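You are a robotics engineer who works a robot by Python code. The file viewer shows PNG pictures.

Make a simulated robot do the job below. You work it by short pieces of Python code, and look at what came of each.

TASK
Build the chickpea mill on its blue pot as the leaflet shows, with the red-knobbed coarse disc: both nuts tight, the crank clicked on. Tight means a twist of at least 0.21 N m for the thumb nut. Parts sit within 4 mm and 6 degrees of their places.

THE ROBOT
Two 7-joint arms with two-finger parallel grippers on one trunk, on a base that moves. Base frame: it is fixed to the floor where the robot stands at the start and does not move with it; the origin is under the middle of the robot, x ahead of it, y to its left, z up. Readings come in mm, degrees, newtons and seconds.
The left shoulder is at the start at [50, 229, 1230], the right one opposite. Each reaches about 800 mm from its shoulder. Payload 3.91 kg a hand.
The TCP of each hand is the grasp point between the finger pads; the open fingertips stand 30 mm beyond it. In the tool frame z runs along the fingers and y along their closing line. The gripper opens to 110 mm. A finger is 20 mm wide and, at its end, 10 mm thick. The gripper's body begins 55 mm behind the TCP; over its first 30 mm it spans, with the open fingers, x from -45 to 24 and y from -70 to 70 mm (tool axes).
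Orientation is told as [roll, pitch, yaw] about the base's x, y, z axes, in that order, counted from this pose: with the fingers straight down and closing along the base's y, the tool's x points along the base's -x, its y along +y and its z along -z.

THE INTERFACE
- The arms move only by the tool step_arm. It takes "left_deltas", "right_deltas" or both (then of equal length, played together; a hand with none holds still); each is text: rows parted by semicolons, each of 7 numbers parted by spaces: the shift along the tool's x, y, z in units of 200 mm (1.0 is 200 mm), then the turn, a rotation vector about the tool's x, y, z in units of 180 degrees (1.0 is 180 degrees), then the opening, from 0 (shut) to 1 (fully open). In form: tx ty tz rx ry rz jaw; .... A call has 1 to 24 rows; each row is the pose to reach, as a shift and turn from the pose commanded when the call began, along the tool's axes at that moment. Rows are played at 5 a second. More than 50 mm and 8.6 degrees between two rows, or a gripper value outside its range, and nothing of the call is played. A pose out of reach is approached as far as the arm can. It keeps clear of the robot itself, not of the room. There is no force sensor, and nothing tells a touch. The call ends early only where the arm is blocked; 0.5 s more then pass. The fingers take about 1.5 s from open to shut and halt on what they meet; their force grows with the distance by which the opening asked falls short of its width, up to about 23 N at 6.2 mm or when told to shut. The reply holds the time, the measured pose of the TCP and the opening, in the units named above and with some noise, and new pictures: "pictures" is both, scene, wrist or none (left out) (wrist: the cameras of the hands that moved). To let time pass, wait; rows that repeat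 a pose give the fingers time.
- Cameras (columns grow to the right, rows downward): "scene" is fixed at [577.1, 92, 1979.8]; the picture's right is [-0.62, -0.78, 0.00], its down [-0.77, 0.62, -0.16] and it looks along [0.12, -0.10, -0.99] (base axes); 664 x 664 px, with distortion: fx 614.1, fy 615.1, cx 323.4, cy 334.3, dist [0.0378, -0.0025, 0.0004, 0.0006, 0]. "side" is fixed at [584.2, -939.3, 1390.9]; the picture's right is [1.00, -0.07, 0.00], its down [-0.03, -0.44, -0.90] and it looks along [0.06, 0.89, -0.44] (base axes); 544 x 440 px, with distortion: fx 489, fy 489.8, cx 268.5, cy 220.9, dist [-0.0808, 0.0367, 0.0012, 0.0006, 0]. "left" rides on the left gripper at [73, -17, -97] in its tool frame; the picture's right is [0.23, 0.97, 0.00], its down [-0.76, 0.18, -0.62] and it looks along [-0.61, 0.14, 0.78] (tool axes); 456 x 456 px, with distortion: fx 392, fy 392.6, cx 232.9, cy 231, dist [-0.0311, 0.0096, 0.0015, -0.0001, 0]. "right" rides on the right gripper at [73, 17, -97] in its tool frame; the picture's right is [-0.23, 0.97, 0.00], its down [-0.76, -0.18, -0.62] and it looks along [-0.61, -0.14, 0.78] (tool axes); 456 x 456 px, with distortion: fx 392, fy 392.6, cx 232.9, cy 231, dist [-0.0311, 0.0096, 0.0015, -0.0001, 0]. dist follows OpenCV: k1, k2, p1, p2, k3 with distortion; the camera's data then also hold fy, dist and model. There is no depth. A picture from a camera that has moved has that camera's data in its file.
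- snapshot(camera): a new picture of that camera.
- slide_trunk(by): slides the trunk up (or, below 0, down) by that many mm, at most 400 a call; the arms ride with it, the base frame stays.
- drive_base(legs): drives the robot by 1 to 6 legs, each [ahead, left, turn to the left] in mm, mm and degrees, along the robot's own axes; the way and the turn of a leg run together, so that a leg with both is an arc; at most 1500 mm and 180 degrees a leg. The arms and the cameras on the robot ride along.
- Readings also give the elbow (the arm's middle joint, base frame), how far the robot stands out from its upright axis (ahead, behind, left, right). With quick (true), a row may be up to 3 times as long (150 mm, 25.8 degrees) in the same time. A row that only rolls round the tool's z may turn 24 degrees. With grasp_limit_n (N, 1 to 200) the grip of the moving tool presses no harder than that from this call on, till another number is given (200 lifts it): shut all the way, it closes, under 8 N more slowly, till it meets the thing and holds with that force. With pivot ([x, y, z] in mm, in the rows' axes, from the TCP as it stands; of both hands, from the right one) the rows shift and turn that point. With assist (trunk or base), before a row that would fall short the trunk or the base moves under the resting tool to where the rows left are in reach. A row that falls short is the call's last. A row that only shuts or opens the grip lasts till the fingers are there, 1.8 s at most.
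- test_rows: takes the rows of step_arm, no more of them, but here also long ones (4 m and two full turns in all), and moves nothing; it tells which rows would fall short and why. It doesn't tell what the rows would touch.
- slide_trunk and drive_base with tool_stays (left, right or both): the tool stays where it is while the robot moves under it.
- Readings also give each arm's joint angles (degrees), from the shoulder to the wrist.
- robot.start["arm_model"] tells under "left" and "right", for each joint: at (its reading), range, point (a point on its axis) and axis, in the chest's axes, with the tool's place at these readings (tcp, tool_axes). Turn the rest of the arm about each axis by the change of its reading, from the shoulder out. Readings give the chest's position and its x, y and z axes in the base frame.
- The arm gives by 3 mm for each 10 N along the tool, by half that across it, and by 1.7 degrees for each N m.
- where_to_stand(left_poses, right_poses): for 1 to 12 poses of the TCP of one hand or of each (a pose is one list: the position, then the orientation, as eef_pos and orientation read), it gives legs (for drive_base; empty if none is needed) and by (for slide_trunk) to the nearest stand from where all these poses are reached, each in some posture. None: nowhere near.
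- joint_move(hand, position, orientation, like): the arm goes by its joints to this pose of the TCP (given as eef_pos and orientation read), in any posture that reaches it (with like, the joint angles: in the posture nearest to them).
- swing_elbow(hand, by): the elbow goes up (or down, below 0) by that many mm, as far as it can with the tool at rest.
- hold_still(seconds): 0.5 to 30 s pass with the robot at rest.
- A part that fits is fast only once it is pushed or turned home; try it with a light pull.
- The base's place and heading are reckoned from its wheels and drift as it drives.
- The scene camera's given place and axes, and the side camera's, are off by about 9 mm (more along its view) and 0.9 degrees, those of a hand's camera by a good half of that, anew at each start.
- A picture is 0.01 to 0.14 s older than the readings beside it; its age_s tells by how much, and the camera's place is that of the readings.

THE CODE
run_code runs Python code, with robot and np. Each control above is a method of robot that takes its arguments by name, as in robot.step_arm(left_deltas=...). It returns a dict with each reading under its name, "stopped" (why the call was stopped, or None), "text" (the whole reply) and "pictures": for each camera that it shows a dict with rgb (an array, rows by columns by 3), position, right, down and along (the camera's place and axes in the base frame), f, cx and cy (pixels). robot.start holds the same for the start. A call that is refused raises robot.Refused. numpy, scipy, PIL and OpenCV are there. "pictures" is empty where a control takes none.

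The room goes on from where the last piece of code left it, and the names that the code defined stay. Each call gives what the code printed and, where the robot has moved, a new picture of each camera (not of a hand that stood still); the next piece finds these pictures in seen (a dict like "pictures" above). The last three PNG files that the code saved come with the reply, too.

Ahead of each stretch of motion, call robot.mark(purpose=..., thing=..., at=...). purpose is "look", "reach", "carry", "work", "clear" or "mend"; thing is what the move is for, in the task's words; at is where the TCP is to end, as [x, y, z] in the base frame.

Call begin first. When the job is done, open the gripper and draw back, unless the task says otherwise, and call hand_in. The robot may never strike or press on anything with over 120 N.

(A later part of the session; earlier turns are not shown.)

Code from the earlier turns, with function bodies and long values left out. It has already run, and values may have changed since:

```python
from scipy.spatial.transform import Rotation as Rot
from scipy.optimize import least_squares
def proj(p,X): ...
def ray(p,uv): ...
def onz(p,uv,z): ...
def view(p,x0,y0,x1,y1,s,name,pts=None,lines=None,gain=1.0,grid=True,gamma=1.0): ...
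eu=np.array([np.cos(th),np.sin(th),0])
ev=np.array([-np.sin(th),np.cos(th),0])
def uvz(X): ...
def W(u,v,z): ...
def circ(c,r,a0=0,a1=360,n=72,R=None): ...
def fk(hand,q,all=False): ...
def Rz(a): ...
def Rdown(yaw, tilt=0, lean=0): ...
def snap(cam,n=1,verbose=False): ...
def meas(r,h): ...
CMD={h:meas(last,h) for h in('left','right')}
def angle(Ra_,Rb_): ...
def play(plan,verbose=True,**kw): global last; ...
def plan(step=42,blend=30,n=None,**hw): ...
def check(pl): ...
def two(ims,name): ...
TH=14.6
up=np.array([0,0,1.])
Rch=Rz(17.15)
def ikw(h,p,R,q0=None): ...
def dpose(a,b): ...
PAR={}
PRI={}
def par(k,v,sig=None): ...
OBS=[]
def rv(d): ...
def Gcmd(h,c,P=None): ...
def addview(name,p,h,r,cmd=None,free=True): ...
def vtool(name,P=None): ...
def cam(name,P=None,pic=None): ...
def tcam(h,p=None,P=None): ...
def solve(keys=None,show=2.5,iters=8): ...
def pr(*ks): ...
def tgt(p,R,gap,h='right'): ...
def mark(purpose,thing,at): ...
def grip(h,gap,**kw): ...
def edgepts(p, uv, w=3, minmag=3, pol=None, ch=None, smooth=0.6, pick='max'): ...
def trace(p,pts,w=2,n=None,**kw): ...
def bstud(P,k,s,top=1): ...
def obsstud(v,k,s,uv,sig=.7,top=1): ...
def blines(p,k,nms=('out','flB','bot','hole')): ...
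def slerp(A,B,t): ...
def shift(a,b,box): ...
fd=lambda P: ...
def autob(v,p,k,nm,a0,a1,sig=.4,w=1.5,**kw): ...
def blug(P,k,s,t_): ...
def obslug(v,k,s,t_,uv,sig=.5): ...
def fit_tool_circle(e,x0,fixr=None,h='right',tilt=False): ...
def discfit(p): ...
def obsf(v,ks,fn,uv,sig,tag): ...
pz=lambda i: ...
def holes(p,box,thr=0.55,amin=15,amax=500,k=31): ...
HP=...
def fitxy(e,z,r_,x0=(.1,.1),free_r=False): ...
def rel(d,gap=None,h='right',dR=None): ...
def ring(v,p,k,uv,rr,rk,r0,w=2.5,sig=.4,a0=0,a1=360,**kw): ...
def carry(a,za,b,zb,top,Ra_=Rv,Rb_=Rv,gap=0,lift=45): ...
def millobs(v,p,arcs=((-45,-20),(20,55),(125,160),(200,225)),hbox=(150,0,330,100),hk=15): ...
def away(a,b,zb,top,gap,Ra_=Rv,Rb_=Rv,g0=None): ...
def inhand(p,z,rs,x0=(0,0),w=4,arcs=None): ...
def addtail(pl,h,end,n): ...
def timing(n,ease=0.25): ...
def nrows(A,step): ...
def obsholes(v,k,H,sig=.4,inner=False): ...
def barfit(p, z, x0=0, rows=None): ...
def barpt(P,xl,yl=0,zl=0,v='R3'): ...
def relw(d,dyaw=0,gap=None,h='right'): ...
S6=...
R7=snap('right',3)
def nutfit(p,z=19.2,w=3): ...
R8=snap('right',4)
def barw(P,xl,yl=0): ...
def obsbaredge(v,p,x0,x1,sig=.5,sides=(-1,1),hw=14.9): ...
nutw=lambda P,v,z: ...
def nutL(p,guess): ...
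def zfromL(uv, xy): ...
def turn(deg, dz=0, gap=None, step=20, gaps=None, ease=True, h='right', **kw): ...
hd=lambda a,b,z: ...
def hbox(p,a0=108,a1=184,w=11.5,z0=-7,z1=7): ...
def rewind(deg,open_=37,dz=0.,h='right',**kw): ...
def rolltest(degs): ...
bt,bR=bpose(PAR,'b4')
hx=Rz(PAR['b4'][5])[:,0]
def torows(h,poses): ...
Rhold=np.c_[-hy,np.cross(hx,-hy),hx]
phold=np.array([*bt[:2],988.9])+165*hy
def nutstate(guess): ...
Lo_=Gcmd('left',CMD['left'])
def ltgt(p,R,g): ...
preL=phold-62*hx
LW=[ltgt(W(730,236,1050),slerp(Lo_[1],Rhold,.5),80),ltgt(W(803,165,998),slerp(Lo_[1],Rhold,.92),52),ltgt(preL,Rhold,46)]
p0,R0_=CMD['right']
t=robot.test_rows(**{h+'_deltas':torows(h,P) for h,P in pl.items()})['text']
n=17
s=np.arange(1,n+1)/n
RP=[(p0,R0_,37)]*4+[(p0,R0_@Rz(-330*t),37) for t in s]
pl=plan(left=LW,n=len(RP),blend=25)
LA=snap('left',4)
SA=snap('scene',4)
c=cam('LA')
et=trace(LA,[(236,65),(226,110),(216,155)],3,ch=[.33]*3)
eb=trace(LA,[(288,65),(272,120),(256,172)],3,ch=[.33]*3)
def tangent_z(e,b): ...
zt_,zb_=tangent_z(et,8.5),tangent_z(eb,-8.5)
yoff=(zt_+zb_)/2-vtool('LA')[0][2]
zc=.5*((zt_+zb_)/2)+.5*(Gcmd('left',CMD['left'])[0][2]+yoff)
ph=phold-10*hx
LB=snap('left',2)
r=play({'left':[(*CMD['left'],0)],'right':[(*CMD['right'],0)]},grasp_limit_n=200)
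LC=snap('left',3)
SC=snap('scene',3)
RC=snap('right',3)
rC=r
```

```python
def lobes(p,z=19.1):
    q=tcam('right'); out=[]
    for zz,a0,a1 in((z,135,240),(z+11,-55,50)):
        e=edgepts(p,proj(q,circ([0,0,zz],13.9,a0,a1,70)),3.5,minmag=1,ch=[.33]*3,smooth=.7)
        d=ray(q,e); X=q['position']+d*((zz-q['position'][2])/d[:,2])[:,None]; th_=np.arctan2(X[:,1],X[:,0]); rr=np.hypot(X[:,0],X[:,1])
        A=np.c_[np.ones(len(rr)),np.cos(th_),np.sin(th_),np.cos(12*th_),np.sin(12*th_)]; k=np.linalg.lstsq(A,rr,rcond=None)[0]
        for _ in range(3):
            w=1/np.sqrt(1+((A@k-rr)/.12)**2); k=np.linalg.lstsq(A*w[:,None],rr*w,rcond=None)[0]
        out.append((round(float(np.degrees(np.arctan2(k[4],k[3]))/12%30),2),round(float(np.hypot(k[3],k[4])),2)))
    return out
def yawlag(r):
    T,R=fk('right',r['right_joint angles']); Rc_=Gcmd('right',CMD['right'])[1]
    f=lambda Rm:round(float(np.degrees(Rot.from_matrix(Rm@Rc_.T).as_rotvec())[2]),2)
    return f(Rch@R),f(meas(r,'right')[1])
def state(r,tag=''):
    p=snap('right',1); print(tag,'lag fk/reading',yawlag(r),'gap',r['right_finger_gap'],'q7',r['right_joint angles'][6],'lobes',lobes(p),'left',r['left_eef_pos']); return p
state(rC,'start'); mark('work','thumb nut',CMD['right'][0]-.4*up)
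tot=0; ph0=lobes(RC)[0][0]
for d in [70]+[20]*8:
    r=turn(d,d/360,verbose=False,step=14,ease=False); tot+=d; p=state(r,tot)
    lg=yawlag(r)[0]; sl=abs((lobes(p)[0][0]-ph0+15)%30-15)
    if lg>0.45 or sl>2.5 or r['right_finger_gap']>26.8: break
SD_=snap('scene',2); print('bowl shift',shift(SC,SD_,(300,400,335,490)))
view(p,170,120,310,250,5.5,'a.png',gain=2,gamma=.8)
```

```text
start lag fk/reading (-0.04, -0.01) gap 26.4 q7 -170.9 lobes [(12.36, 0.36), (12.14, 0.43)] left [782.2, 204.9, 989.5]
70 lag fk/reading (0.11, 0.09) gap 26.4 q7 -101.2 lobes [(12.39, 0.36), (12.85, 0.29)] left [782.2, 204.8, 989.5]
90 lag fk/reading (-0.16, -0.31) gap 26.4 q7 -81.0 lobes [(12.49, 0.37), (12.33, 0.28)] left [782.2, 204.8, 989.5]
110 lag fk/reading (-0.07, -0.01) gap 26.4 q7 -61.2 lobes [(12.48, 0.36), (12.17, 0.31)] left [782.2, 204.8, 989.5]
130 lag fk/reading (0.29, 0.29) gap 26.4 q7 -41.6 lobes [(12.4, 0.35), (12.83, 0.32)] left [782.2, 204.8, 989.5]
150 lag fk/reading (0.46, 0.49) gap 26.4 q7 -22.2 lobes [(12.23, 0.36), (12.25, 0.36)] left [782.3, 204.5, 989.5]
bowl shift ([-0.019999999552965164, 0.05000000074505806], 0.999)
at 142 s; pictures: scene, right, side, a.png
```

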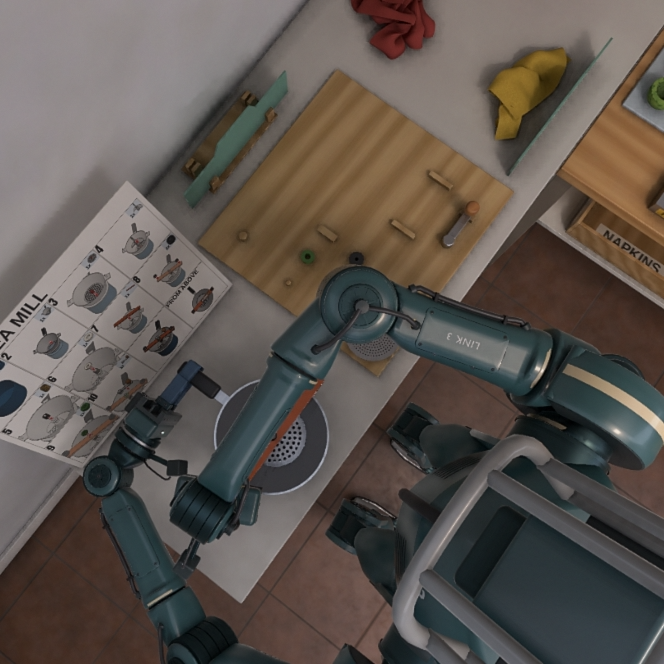

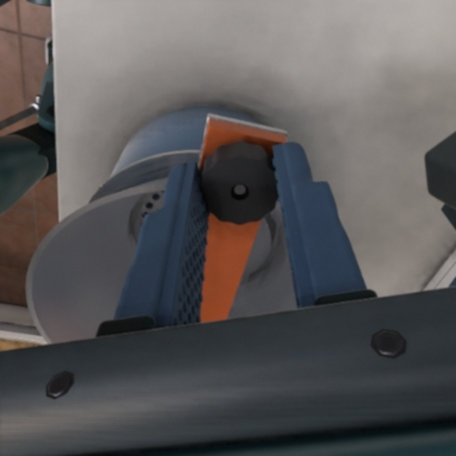

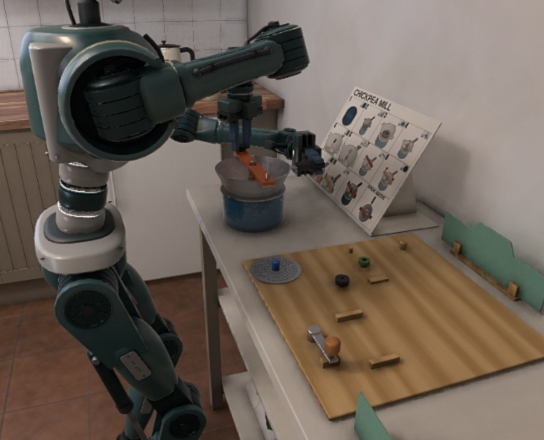

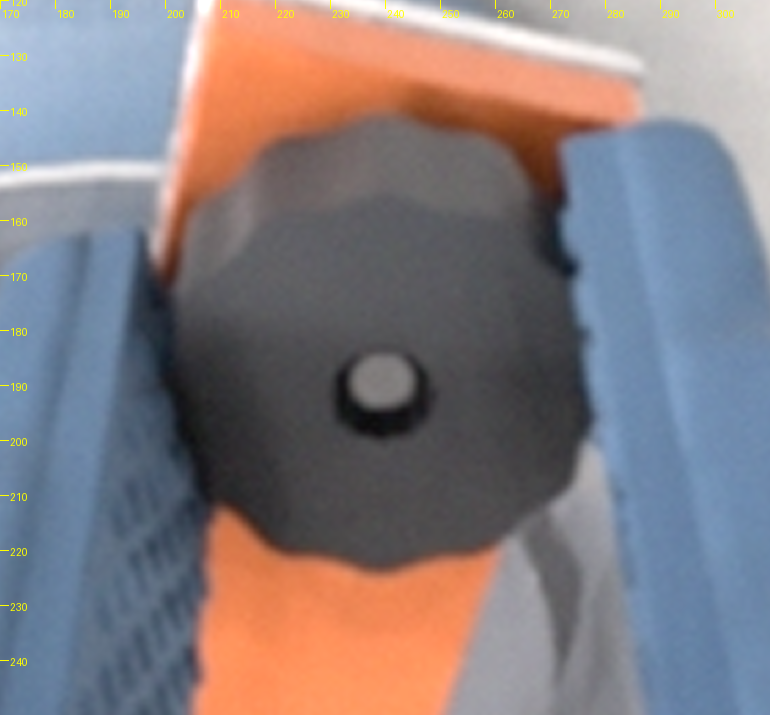

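```python
for d in [15]*8:
    r=turn(d,d/360,verbose=False,step=8,ease=False); tot+=d; p=state(r,tot)
    lg=yawlag(r)[0]; sl=abs((lobes(p)[0][0]-ph0+15)%30-15)
    if lg>0.85 or sl>3 or r['right_finger_gap']>27: break
SD_=snap('scene',2); print('bowl shift',shift(SC,SD_,(300,400,335,490)))
view(p,170,120,310,250,5.5,'a.png',gain=2,gamma=.8)
```

```text
165 lag fk/reading (0.51, 0.49) gap 26.6 q7 -7.5 lobes [(6.81, 0.37), (7.16, 0.35)] left [782.3, 204.4, 989.5]
bowl shift ([0.0, 0.05000000074505806], 0.998)
at 143 s; pictures: scene, right, side, a.png
```

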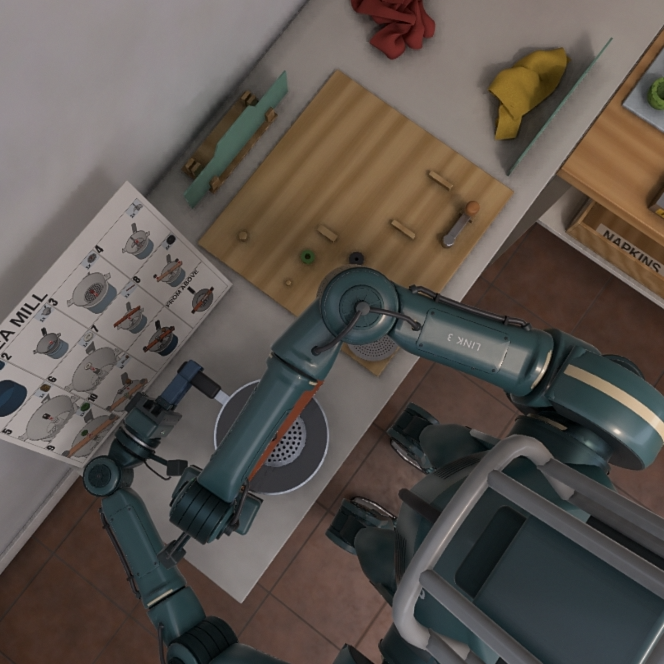

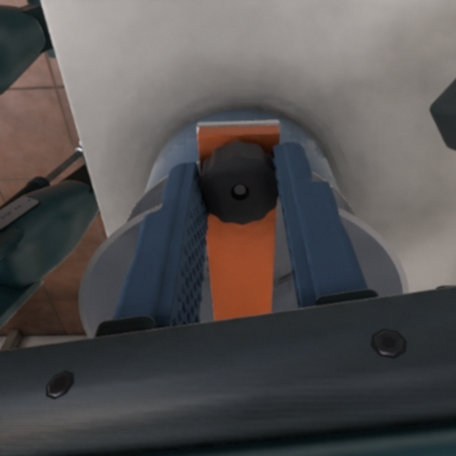

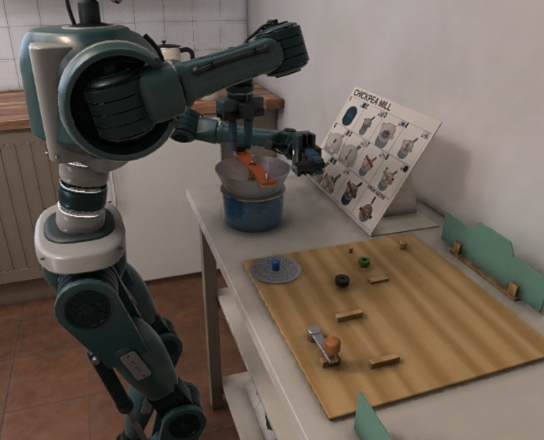

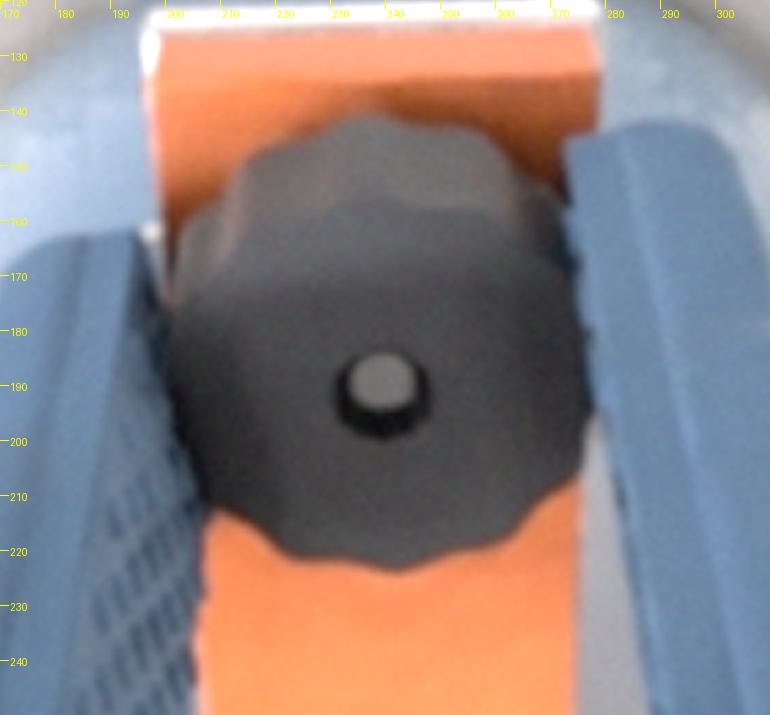

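```python
for d in [12,12]:
    r=turn(d,0,verbose=False,step=6,ease=False); tot+=d; p=state(r,tot)
pA=snap('right',4); lA=snap('left',3); rA=r
mark('clear','thumb nut',CMD['right'][0]); r=grip('right',38)
pB=snap('right',4); lB=snap('left',3); print('lag',yawlag(rA),'->',yawlag(r),rA['right_joint angles'],r['right_joint angles'],rA['left_eef_pos'],r['left_eef_pos'])
def springback(pA,pB,boxes):
    # turn of the camera about the tool's axis, from shifts of far things in the picture
    q=tcam('right'); out=[]
    for b in boxes:
        try: d,cc=shift(pA,pB,b)
        except Exception: continue
        uv=np.array([(b[0]+b[2])/2,(b[1]+b[3])/2]); X=q['position']+ray(q,[uv])[0]*b_dist
        J=(proj(q,Rz(-.5)@X)-proj(q,X))[0]/.5; out.append((round(float(J@d/(J@J)),2),np.round(d,2).tolist(),cc))
    return out
b_dist=500
print(lobes(pA),lobes(pB))
two([view(pA,0,0,456,345,1.5,None,gain=1.3),view(pB,0,0,456,345,1.5,None,gain=1.3)],'a.png')
```

```text
177 lag fk/reading (0.22, 0.19) gap 27.3 q7 4.6 lobes [(25.42, 0.38), (24.77, 0.36)] left [782.3, 204.4, 989.5]
189 lag fk/reading (0.61, 0.69) gap 26.6 q7 15.9 lobes [(14.15, 0.38), (13.47, 0.37)] left [782.2, 204.4, 989.5]
right pos [ 599.1  253.5 1041.3] ori [0.0, 0.0, -89.2] gap 38.6 meas-cmd [-0.04 -0.92  0.03] [0.07, 0.01, 0.17] q [103, -12, -103, 82, -74, 77, 16]
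 t 144.9 chest [296.7, 7.5, 1231.9] stopped None
lag (0.61, 0.69) -> (0.09, 0.19) [103.3, -11.7, -103.1, 81.6, -74.4, 76.7, 15.9] [103.3, -11.7, -103.1, 81.6, -74.3, 76.6, 16.4] [782.2, 204.4, 989.5] [782.1, 204.6, 989.5]
[(14.12, 0.37), (13.45, 0.37)] [(14.51, 0.39), (11.4, 0.38)]
at 145 s; pictures: scene, right, side, a.png
```

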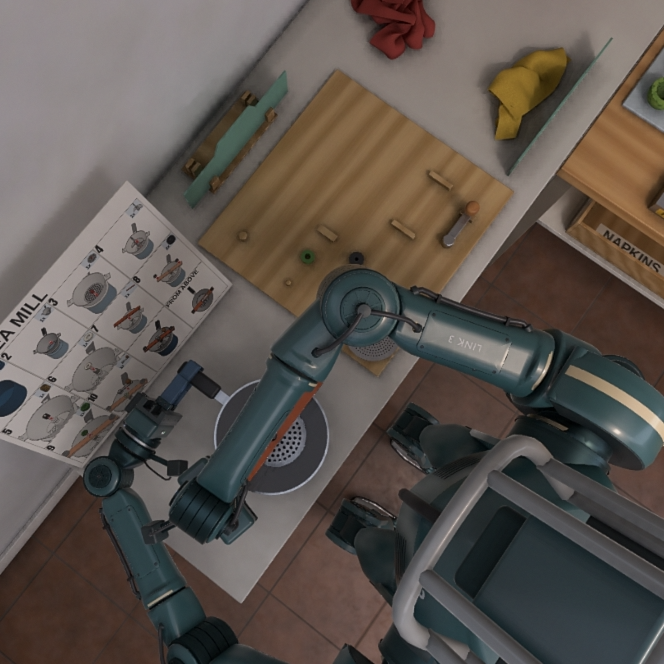

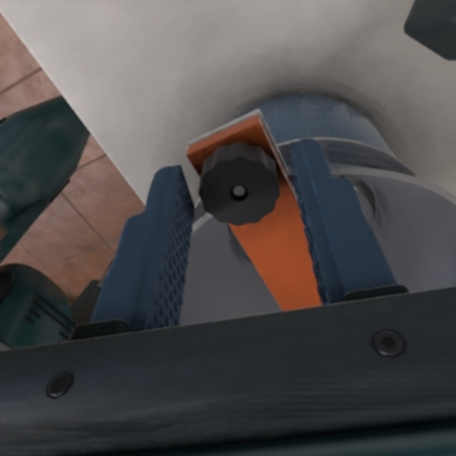

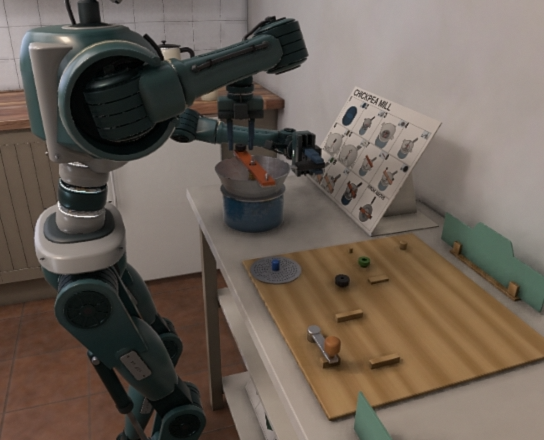

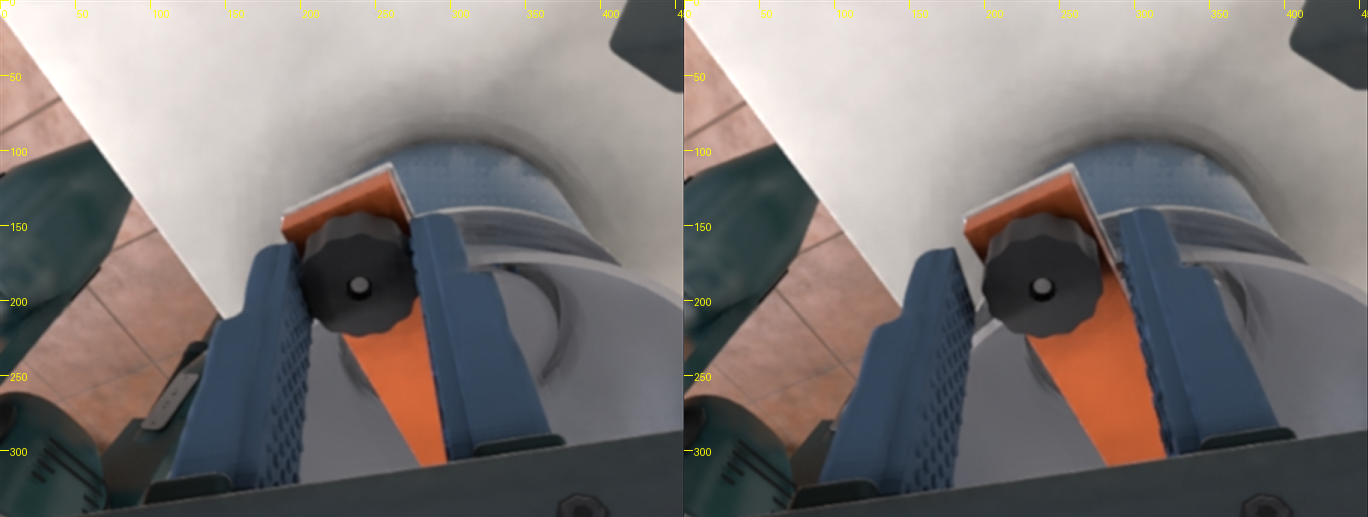

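```python
print(springback(pA,pB,[(5,50,80,140),(10,265,65,335),(40,170,130,250)]))
nb=PAR['nutB'][:2].copy()
lobB=onz(cam('R6'),[(91,116.6),(109.5,110.5),(72.5,113.2),(53,98.5)],PAR['nutB'][2])-PAR['nutB']; aB=np.degrees(np.arctan2(lobB[:,1],lobB[:,0]))%30; print('lobes B',aB,np.linalg.norm(lobB,axis=1))
yB=np.median(aB)-17.5; yB+=30*np.round((TH+25-yB)/30); print(yB); RnB=Rdown(yB)
p0,R0_=Gcmd('right',CMD['right']); a=p0[:2]
P=lambda f,z,t,g:tgt(np.array([*(a+(nb-a)*f),z]),slerp(R0_,RnB,t),g)
wp=[P(0,1062,0,38),P(0.02,1086,0.07,38),P(.58,1084,.6,42),P(.95,1000,.93,44),P(1,928,1,44)]
pl=plan(right=wp,step=44,blend=14); check(pl); mark('reach','second thumb nut',wp[-1][0]); r=play(pl)
RB=snap('right',3); addview('RB',RB,'right',r); SB=snap('scene',4)
c=cam('RB'); view(RB,150,90,330,220,6,'a.png',gain=1.8,gamma=.8,pts=proj(c,[PAR['nutB']]))
view(SB,195,355,350,510,6.5,'b.png',gain=1.3,lines=blines(cam('S'),'b4',('out',)))
print('bowl shift',shift(S6,SB,(295,360,335,400)),shift(S6,SB,(255,420,300,470)))
```

```text
[(0.73, [1.19, 2.66], 0.998), (0.69, [3.39, 1.76], 0.981), (0.71, [2.31, 1.69], 0.967)]
lobes B [14.63 17.52 15.71 11.24] [14.08 14.32 14.12 14.07]
27.672557458965876
22 rows: every row is in reach
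right pos [ 785.2 -158.   928.1] ori [-0.4, 0.1, 27.6] gap 43.3 meas-cmd [1.42 0.15 0.05] [-0.34, -0.07, -0.1] q [90, 62, -111, 108, -97, 70, -143]
 t 149.6 chest [296.6, 7.5, 1231.5] stopped None
bowl shift ([0.4399999976158142, 0.12999999523162842], 0.823) ([0.4099999964237213, -0.05999999865889549], 0.965)
at 150 s; pictures: scene, right, side, a.png, b.png
```

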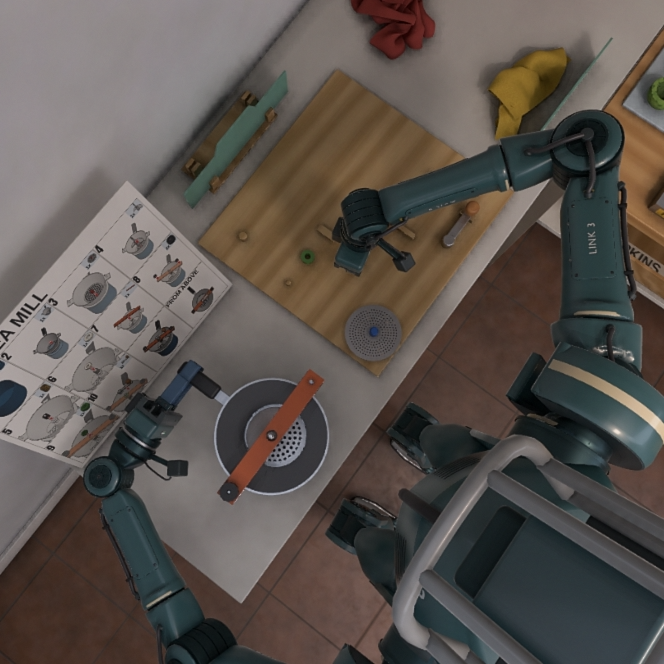

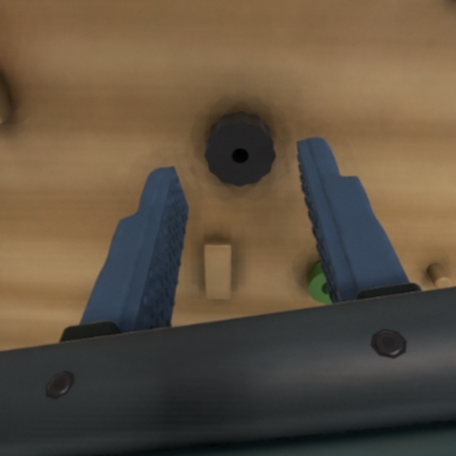

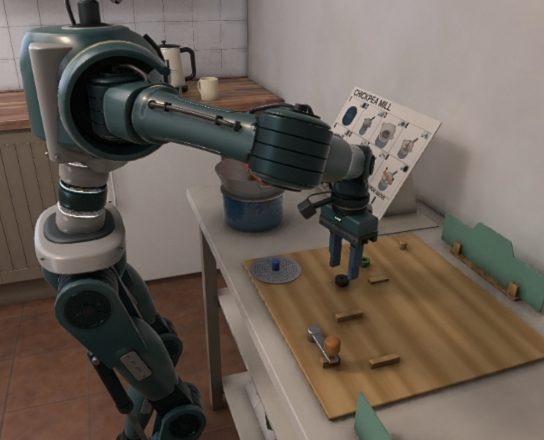

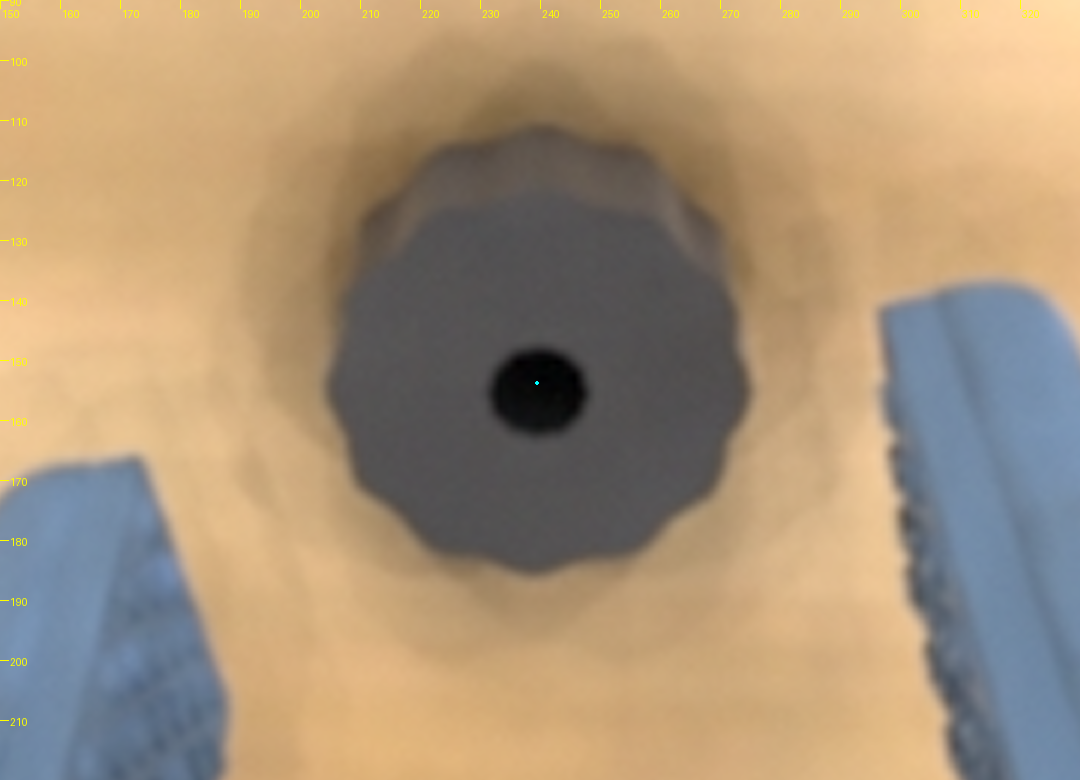

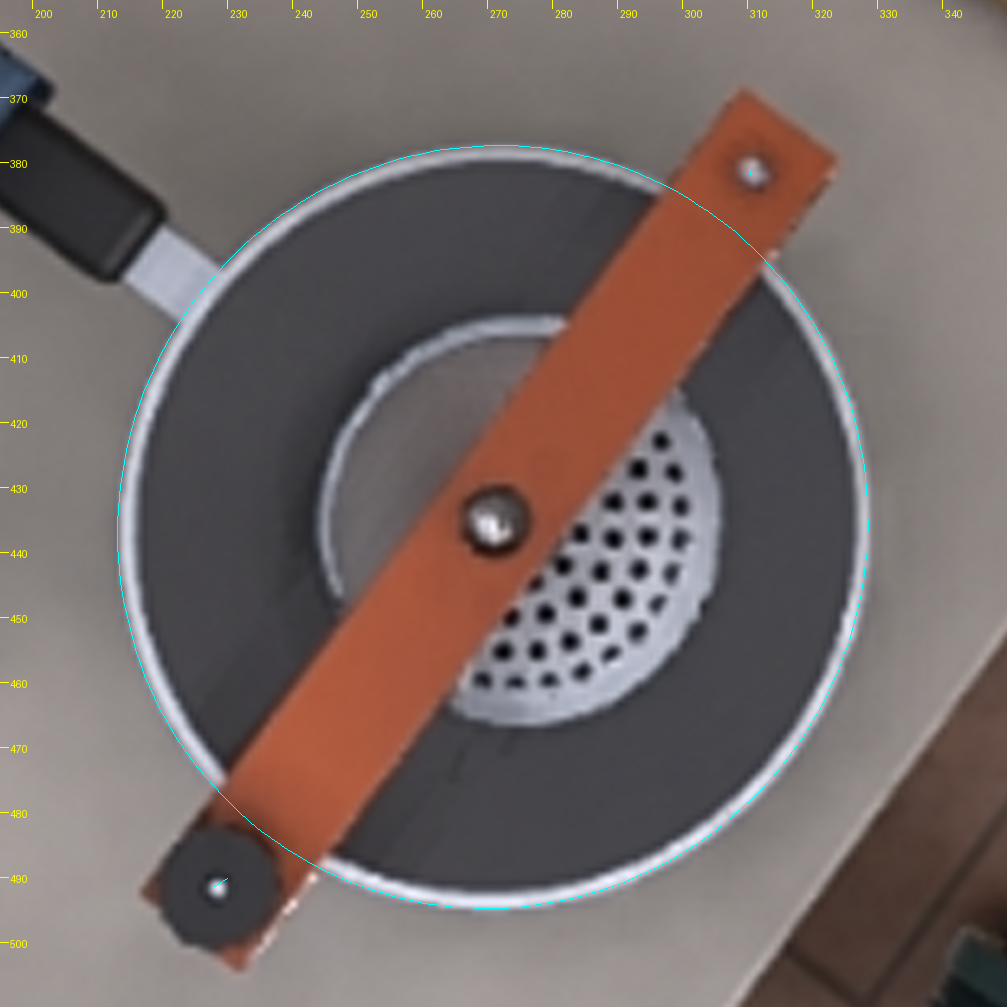

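```python
ring('RB',RB,'nutB',(239.7,155.2),(8.1,7.5),'rni',3.2,w=2,minmag=1)
par('b5',PAR['b4']+[-.4,-.5,0,0,0,0],[3,3,3,.1,.1,2]); PRI['b5'][0][3:5]=0
OBS.append(('b5z',['b4','b5'],lambda P:np.array([(P['b4'][2]-P['b5'][2])/.2])))
for a0,a1 in((15,75),(105,160),(200,345)): autob('S',SB,'b5','out',a0,a1,.3,pick='near')
par('d2',PAR['d1']+[-.4,-.5,0,0]); Hs=holes(SB,(245,405,305,465),k=7,amin=3,amax=20,thr=.6)
d=np.linalg.norm(Hs[:,None]-proj(cam('S'),PAR['d2'][:3]+HP[:52]@Rz(PAR['d2'][3]).T)[None],axis=2).min(1); obsholes('S','d2',Hs[d<1.5],.3,inner=True)
OBS.append(('d2tie',['b4','b5','d1','d2'],lambda P:np.r_[((P['d2'][:3]-P['b5'][:3])-(P['d1'][:3]-P['b4'][:3]))/.15,((P['d2'][3]-P['b5'][5])-(P['d1'][3]-P['b4'][5]))/.2]))
def blob(p,uv,r_=2.5,base=None):
    x0,y0=int(round(uv[0]-r_-1)),int(round(uv[1]-r_-1)); n=int(2*r_+3); g=p['f32'][y0:y0+n,x0:x0+n,2]; y,x=np.mgrid[y0:y0+n,x0:x0+n]
    w=np.clip(g-(g.min()+.35*(g.max()-g.min())),0,None)*(np.hypot(x-uv[0],y-uv[1])<r_+.5); return np.array([(w*x).sum(),(w*y).sum()])/w.sum()
sl_,sr_=blob(SB,(228.5,491.3)),blob(SB,(310.7,381.2)); print(sl_,sr_,blob(S6,(310.3,381.3)))
obsstud('S','b5',-1,sl_,.25); obsstud('S','b5',1,sr_,.35)
solve(show=4.5); pr('b4','b5','nutB'); sR=bstud(PAR,'b5',1); print(sR,bstud(PAR,'b4',1))
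nb=PAR['nutB'][:2].copy(); g=np.array([*nb,902.6])
mark('reach','second thumb nut',g); r=play(plan(right=[tgt(g,RnB,38)],step=10))
r=grip('right',0); RC2=snap('right',3); nx,rm,e=nutfit(RC2); print(nx,rm,lobes(RC2))
if 25<r['right_finger_gap']<28.5:
    Y1=TH+78; Rs1=Rdown(Y1); tc=sR[:2]-(Rs1@np.r_[nx,0])[:2]; print(ikw('right',[*tc,1050],Rs1))
    wp=carry(nb,902.6,tc,1059,1080,RnB,Rs1,lift=70); wp[1]=tgt(np.array([*(nb+(tc-nb)*.25),1055.]),slerp(RnB,Rs1,.3),0); wp[2]=tgt(np.array([*(nb+(tc-nb)*.6),1080.]),slerp(RnB,Rs1,.65),0)
    pl=plan(right=wp,step=34,blend=14); check(pl); mark('carry','second thumb nut',wp[-1][0]); r=play(pl)
    RD=snap('right',4); addview('RD',RD,'right',r)
    c=cam('RD'); view(RD,0,0,456,345,3,'a.png',gain=1.3,lines=blines(c,'b5',('out','in')),pts=proj(c,[blug(PAR,'b5',1,t) for t in(-1,1)]))
```

```text
[228.5  491.53] [310.72 381.33] [310.33 381.26]
cost 371.6 its 8
b4 [625.04, 153.75, 998.4, 0.02, 0.02, -75.47] +- [0.16, 0.16, 0.26, 0.06, 0.06, 0.09]
b5 [624.65, 153.31, 998.4, -0.0, -0.01, -75.48] +- [0.2, 0.21, 0.32, 0.1, 0.1, 0.17]
nutB [783.45, -158.43, 883.11] +- [0.25, 0.2, 0.42]
[ 650.71   52.7  1019.71] [ 651.11   53.13 1019.66]
right pos [ 783.2 -158.2  902.8] ori [0.0, 0.3, 27.6] gap 38.5 meas-cmd [-0.54 -0.04  0.25] [-0.09, 0.28, -0.1] q [86, 61, -111, 106, -99, 67, -143]
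 t 151.0 chest [296.6, 7.5, 1231.5] stopped None
right pos [ 783.  -157.9  902.7] ori [-0.4, 0.2, 27.6] gap 26.6 meas-cmd [-0.74  0.26  0.15] [-0.4, 0.01, -0.1] q [86, 61, -111, 106, -99, 67, -143]
 t 151.6 chest [296.6, 7.6, 1231.5] stopped None
[ 1.08 -0.05] 0.12 [(15.1, 0.3), (5.76, 0.64)]
(array([ 102.,   28., -101.,  118.,  -83.,   81., -166.]), np.float64(0.0), np.float64(0.0), array([ 714., -236., 1286.]))
18 rows: every row is in reach
right pos [ 650.8   51.7 1059.3] ori [-0.1, 0.0, 92.7] gap 26.6 meas-cmd [ 0.04 -2.43  0.57] [0.05, -0.08, 0.08] q [101, 28, -98, 118, -82, 84, -166]
 t 155.6 chest [296.3, 6.9, 1227.6] stopped None
at 156 s; pictures: scene, right, side, a.png
```

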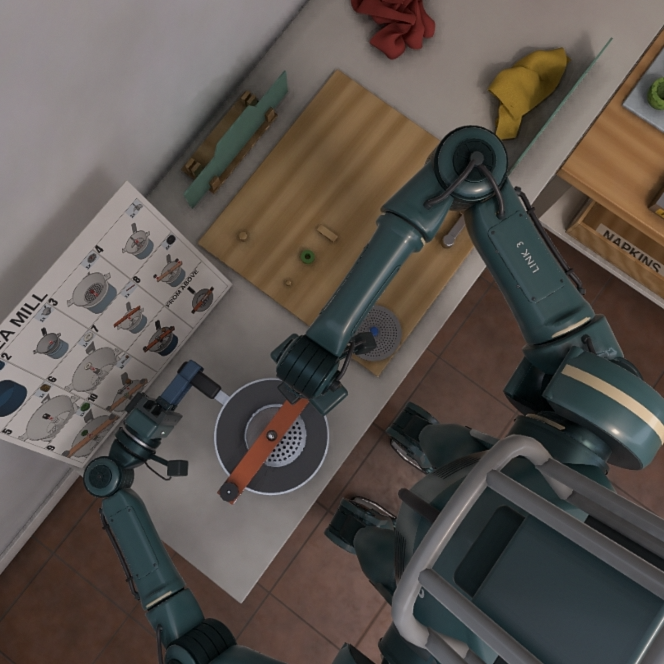

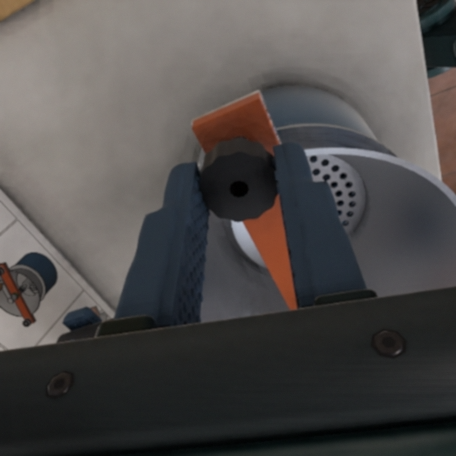

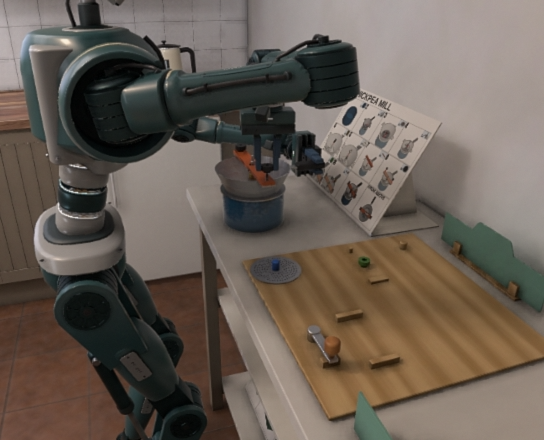

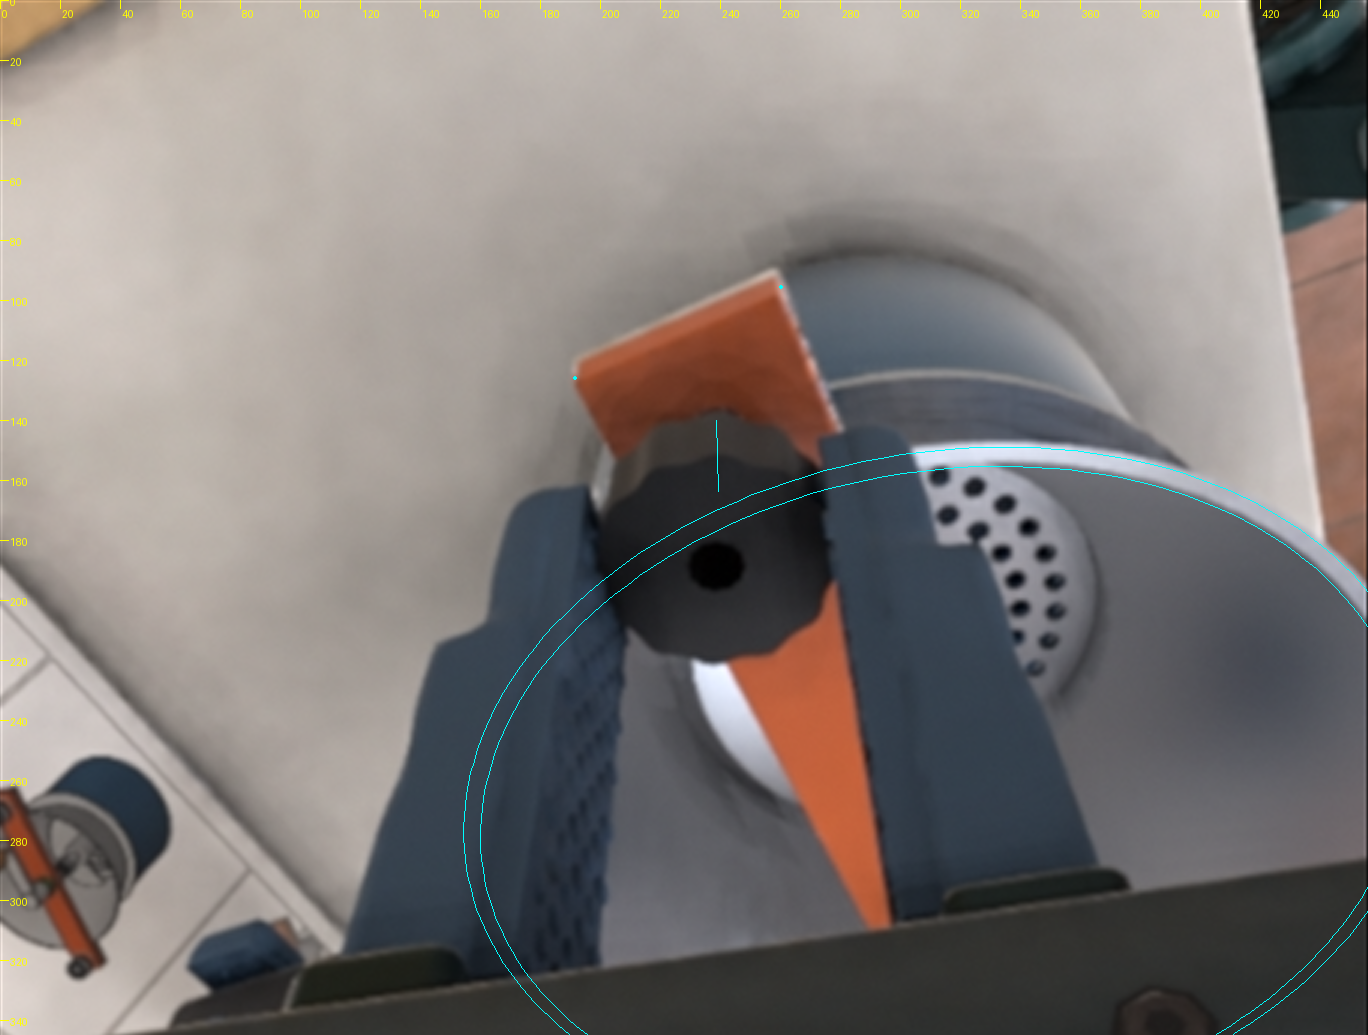

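```python
E=[autob('RD',RD,'b5',nm,a,b,.5,w=2.5,pick='near') for nm in('out','in') for a,b in((-72,-22),)]
E.append(obsholes('RD','d2',holes(RD,(312,160,360,228),k=15,thr=.6),inner=False))
OBS[:]=[o for o in OBS if len(np.atleast_1d(o[2](PAR)))>0]
solve(show=4.5); pr('b5','vRD'); print(dpose(vtool('RD'),Gcmd('right',CMD['right'])))
q=tcam('right')
def nut3(p,x0):
    eo=edgepts(p,proj(q,circ([*x0,19.2],13.9,135,240,70)),3.5,minmag=1,ch=[.33]*3,smooth=.7); eh=edgepts(p,proj(q,circ([*x0,19.2],PAR['rni'][0],n=33)),3,minmag=.8)
    en=edgepts(p,proj(q,circ([*x0,30.2],13.9,-55,50,70)),3.5,minmag=1,ch=[.33]*3,smooth=.7)
    def rad(e,x,z):
        d=ray(q,e); X=q['position']+d*((z-q['position'][2])/d[:,2])[:,None]-[x[0],x[1],0]; return np.hypot(X[:,0],X[:,1]),np.arctan2(X[:,1],X[:,0])
    def f(x):
        r1,t1=rad(eo,x,x[2]); r3,t3=rad(en,x,x[2]+11); g=lambda t:x[3]*np.cos(12*t)+x[4]*np.sin(12*t)
        return np.r_[r1-13.95-g(t1),r3-13.95-g(t3),rad(eh,x,x[2])[0]-PAR['rni'][0]]
    return least_squares(f,[*x0,19.2,.1,.1],loss='soft_l1',f_scale=.1).x[:3]
print('first nut in hand',nut3(R7,(-.1,0)),nut3(R8,(-.1,0)),'second',nut3(RC2,(1,0)),nut3(RD,(1,0)))
nx,rm,e=nutfit(RD,19.3); print(nx)
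dn=bstud(PAR,'b5',1)-nutw(PAR,'RD',35.1); print('stud top - nut bottom (u,v,z)',uvz(dn))
c=cam('RD'); view(RD,170,70,456,245,4.8,'a.png',gain=1.3,pts=np.vstack(E+[proj(c,[blug(PAR,'b5',1,t) for t in(-1,1)])]))
```

```text
cost 373.8 its 8
b5 [624.63, 153.21, 998.42, 0.03, -0.01, -75.53] +- [0.2, 0.19, 0.31, 0.1, 0.1, 0.16]
vRD [0.05, 0.6, 0.0, -0.01, -0.02, -0.01] +- [0.26, 0.27, 0.34, 0.06, 0.06, 0.06]
([0.37, -0.34, 0.14], [-0.01, -0.05, 0.01])
first nut in hand [ 0.06  0.03 19.26] [-0.4  -0.04 20.01] second [ 1.63  0.01 18.75] [ 1.11 -0.04 19.53]
[ 1.22 -0.03]
stud top - nut bottom (u,v,z) [-0.41  0.47 -4.34]
at 156 s; pictures: a.png
```

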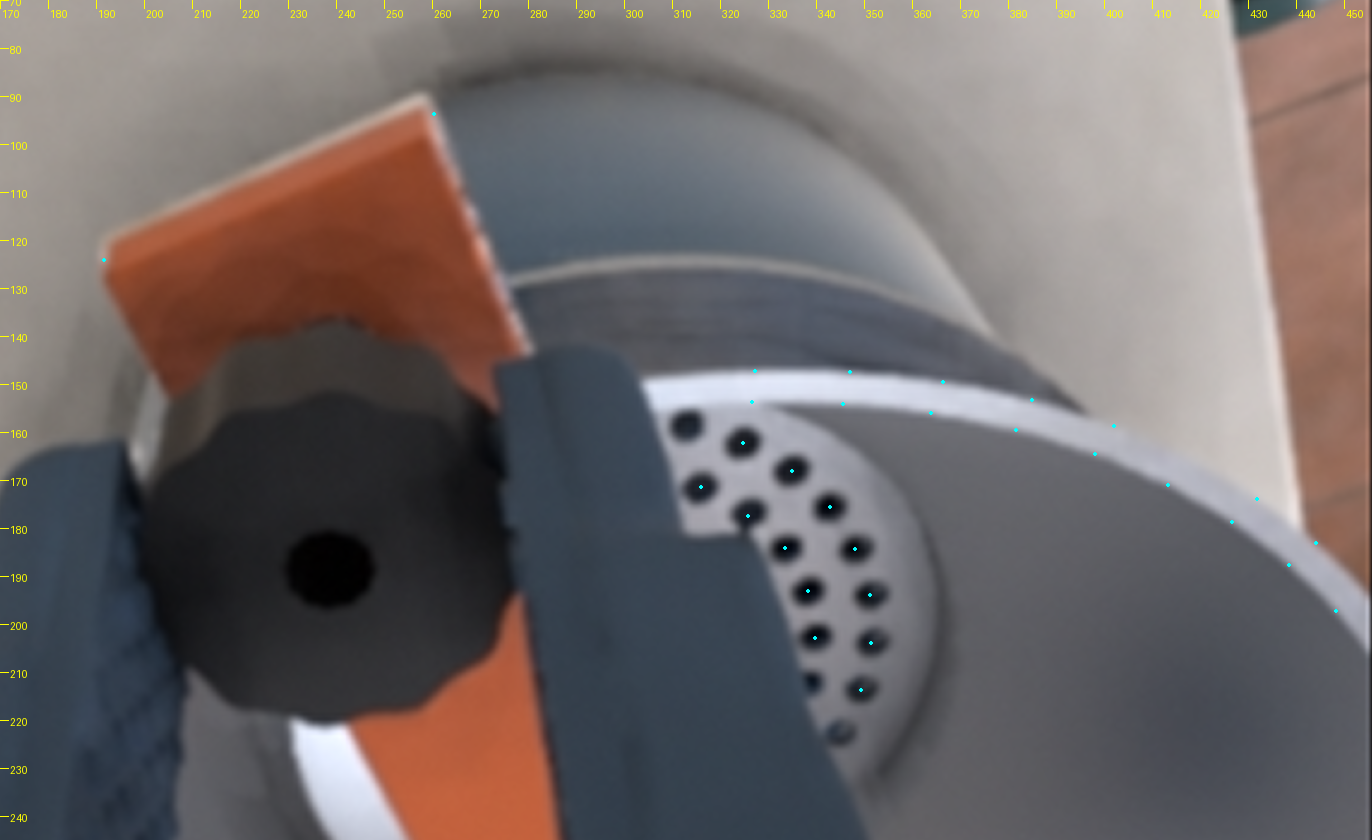

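```python
pr_=snap('right',3); ps=snap('scene',3); pd=snap('side',3)
view(pr_,0,0,456,456,2,'a.png'); view(ps,180,340,380,540,4.5,'b.png'); view(pd,200,100,440,300,4,'c.png')
print(Gcmd('right',CMD['right']))
```

```text
(array([ 650.63,   53.73, 1059.  ]), array([[ 0.05, -1.  ,  0.  ],
       [-1.  , -0.05,  0.  ],
       [-0.  , -0.  , -1.  ]]))
at 156 s; pictures: a.png, b.png, c.png
```

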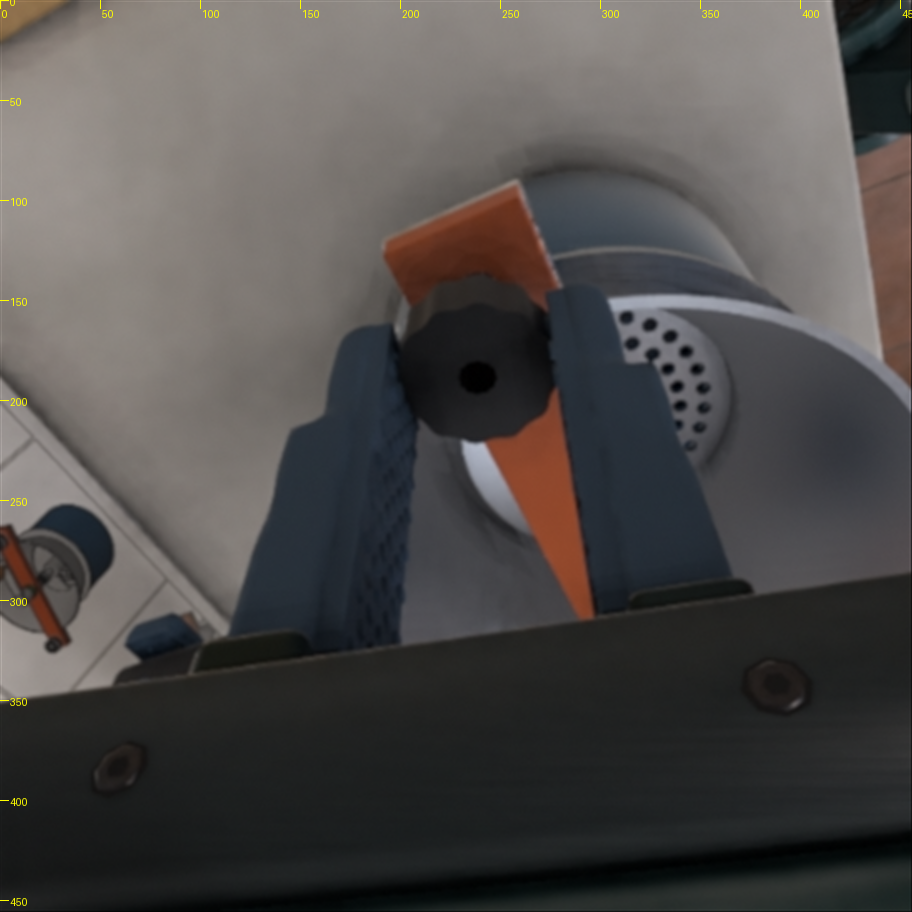

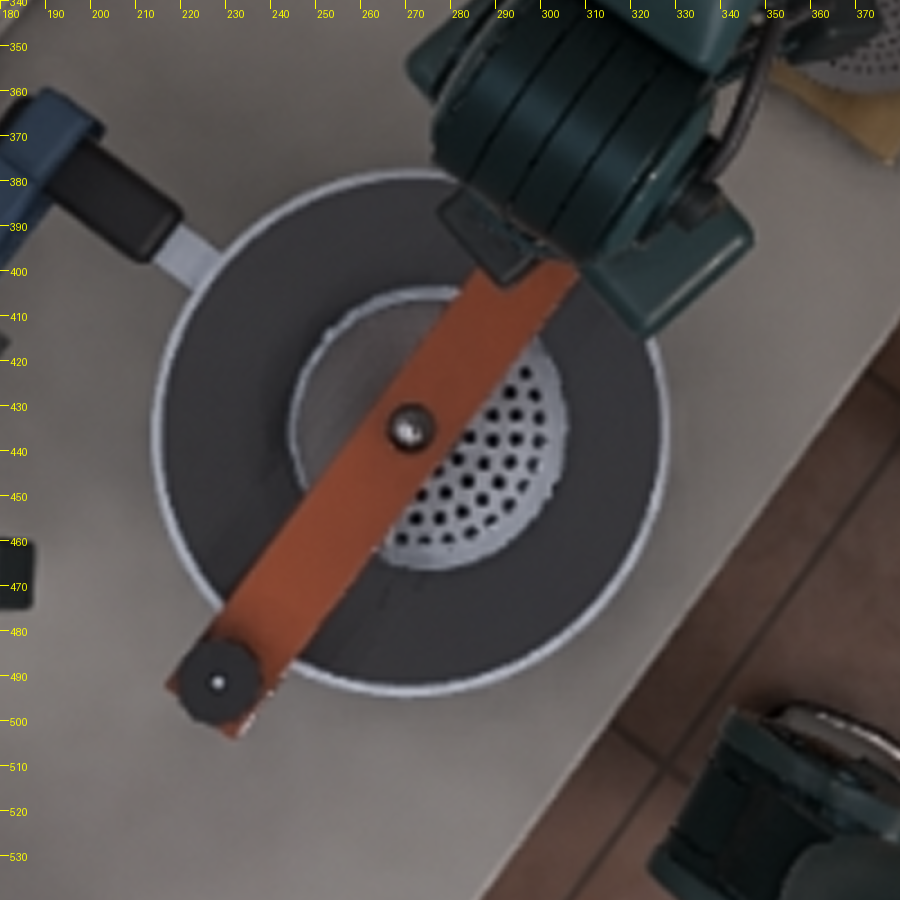

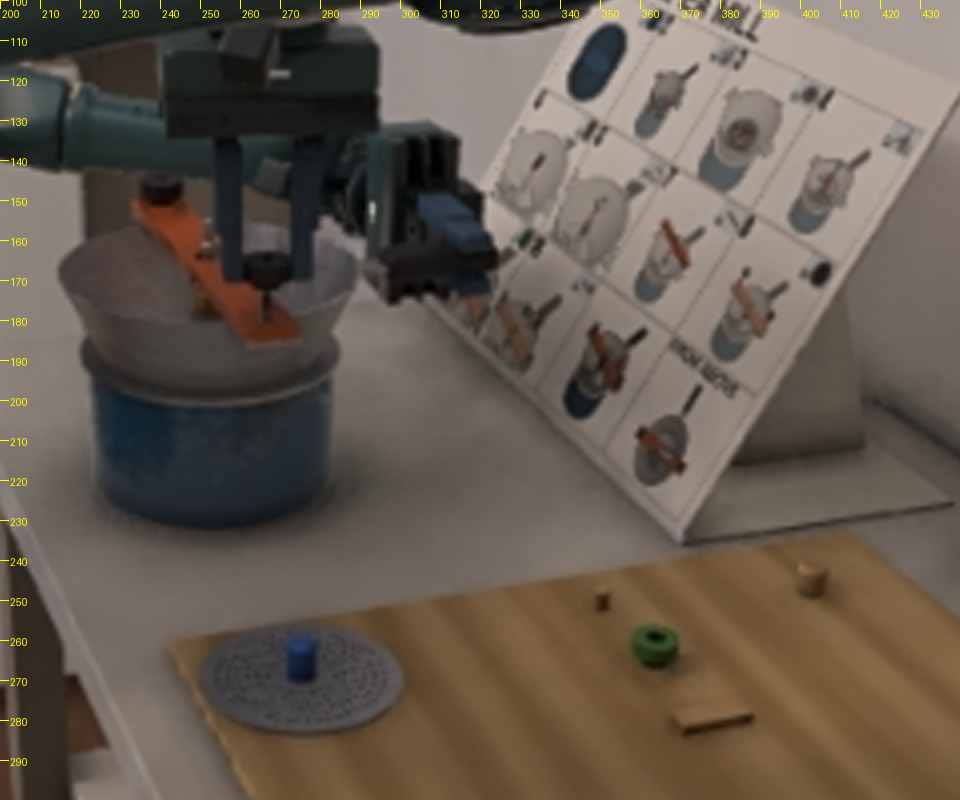

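```python
p0,R0_=CMD['right']; tr=-.3*eu+.35*ev
mark('carry','thumb nut',Gcmd('right',CMD['right'])[0]+tr+[0,0,-14])
zs=[-1.5,-3.5,-5.5,-8,-10.5,-12.5,-13.5,-14.0]
P=[(p0+tr+np.array([0,0,z]),R0_,0) for z in zs]
r=play({'right':P})
pn=snap('right',3); print(nutfit(pn)[:2], lobes(pn), r['right_eef_pos'], Gcmd('right',CMD['right'])[0])
pd=snap('side',3); ps=snap('scene',2)
two([view(pn,150,100,330,280,4,None),view(pd,235,140,300,205,11,None)],'a.png')
print(shift(SB,ps,(215,470,250,510)))
```

```text
right pos [ 649.8   53.7 1045.4] ori [0.0, 0.1, 92.6] gap 26.6 meas-cmd [-0.58 -0.7   0.67] [-0.05, 0.01, -0.02] q [100, 28, -99, 119, -84, 82, -166]
 t 157.3 chest [296.2, 6.7, 1227.7] stopped None
(array([ 1.21, -0.02]), 1.26) [(15.88, 0.29), (29.25, 0.41)] [649.8, 53.7, 1045.4] [ 650.25   54.   1045.  ]
([-0.0, 0.009999999776482582], 0.997)
at 157 s; pictures: scene, right, side, a.png
```

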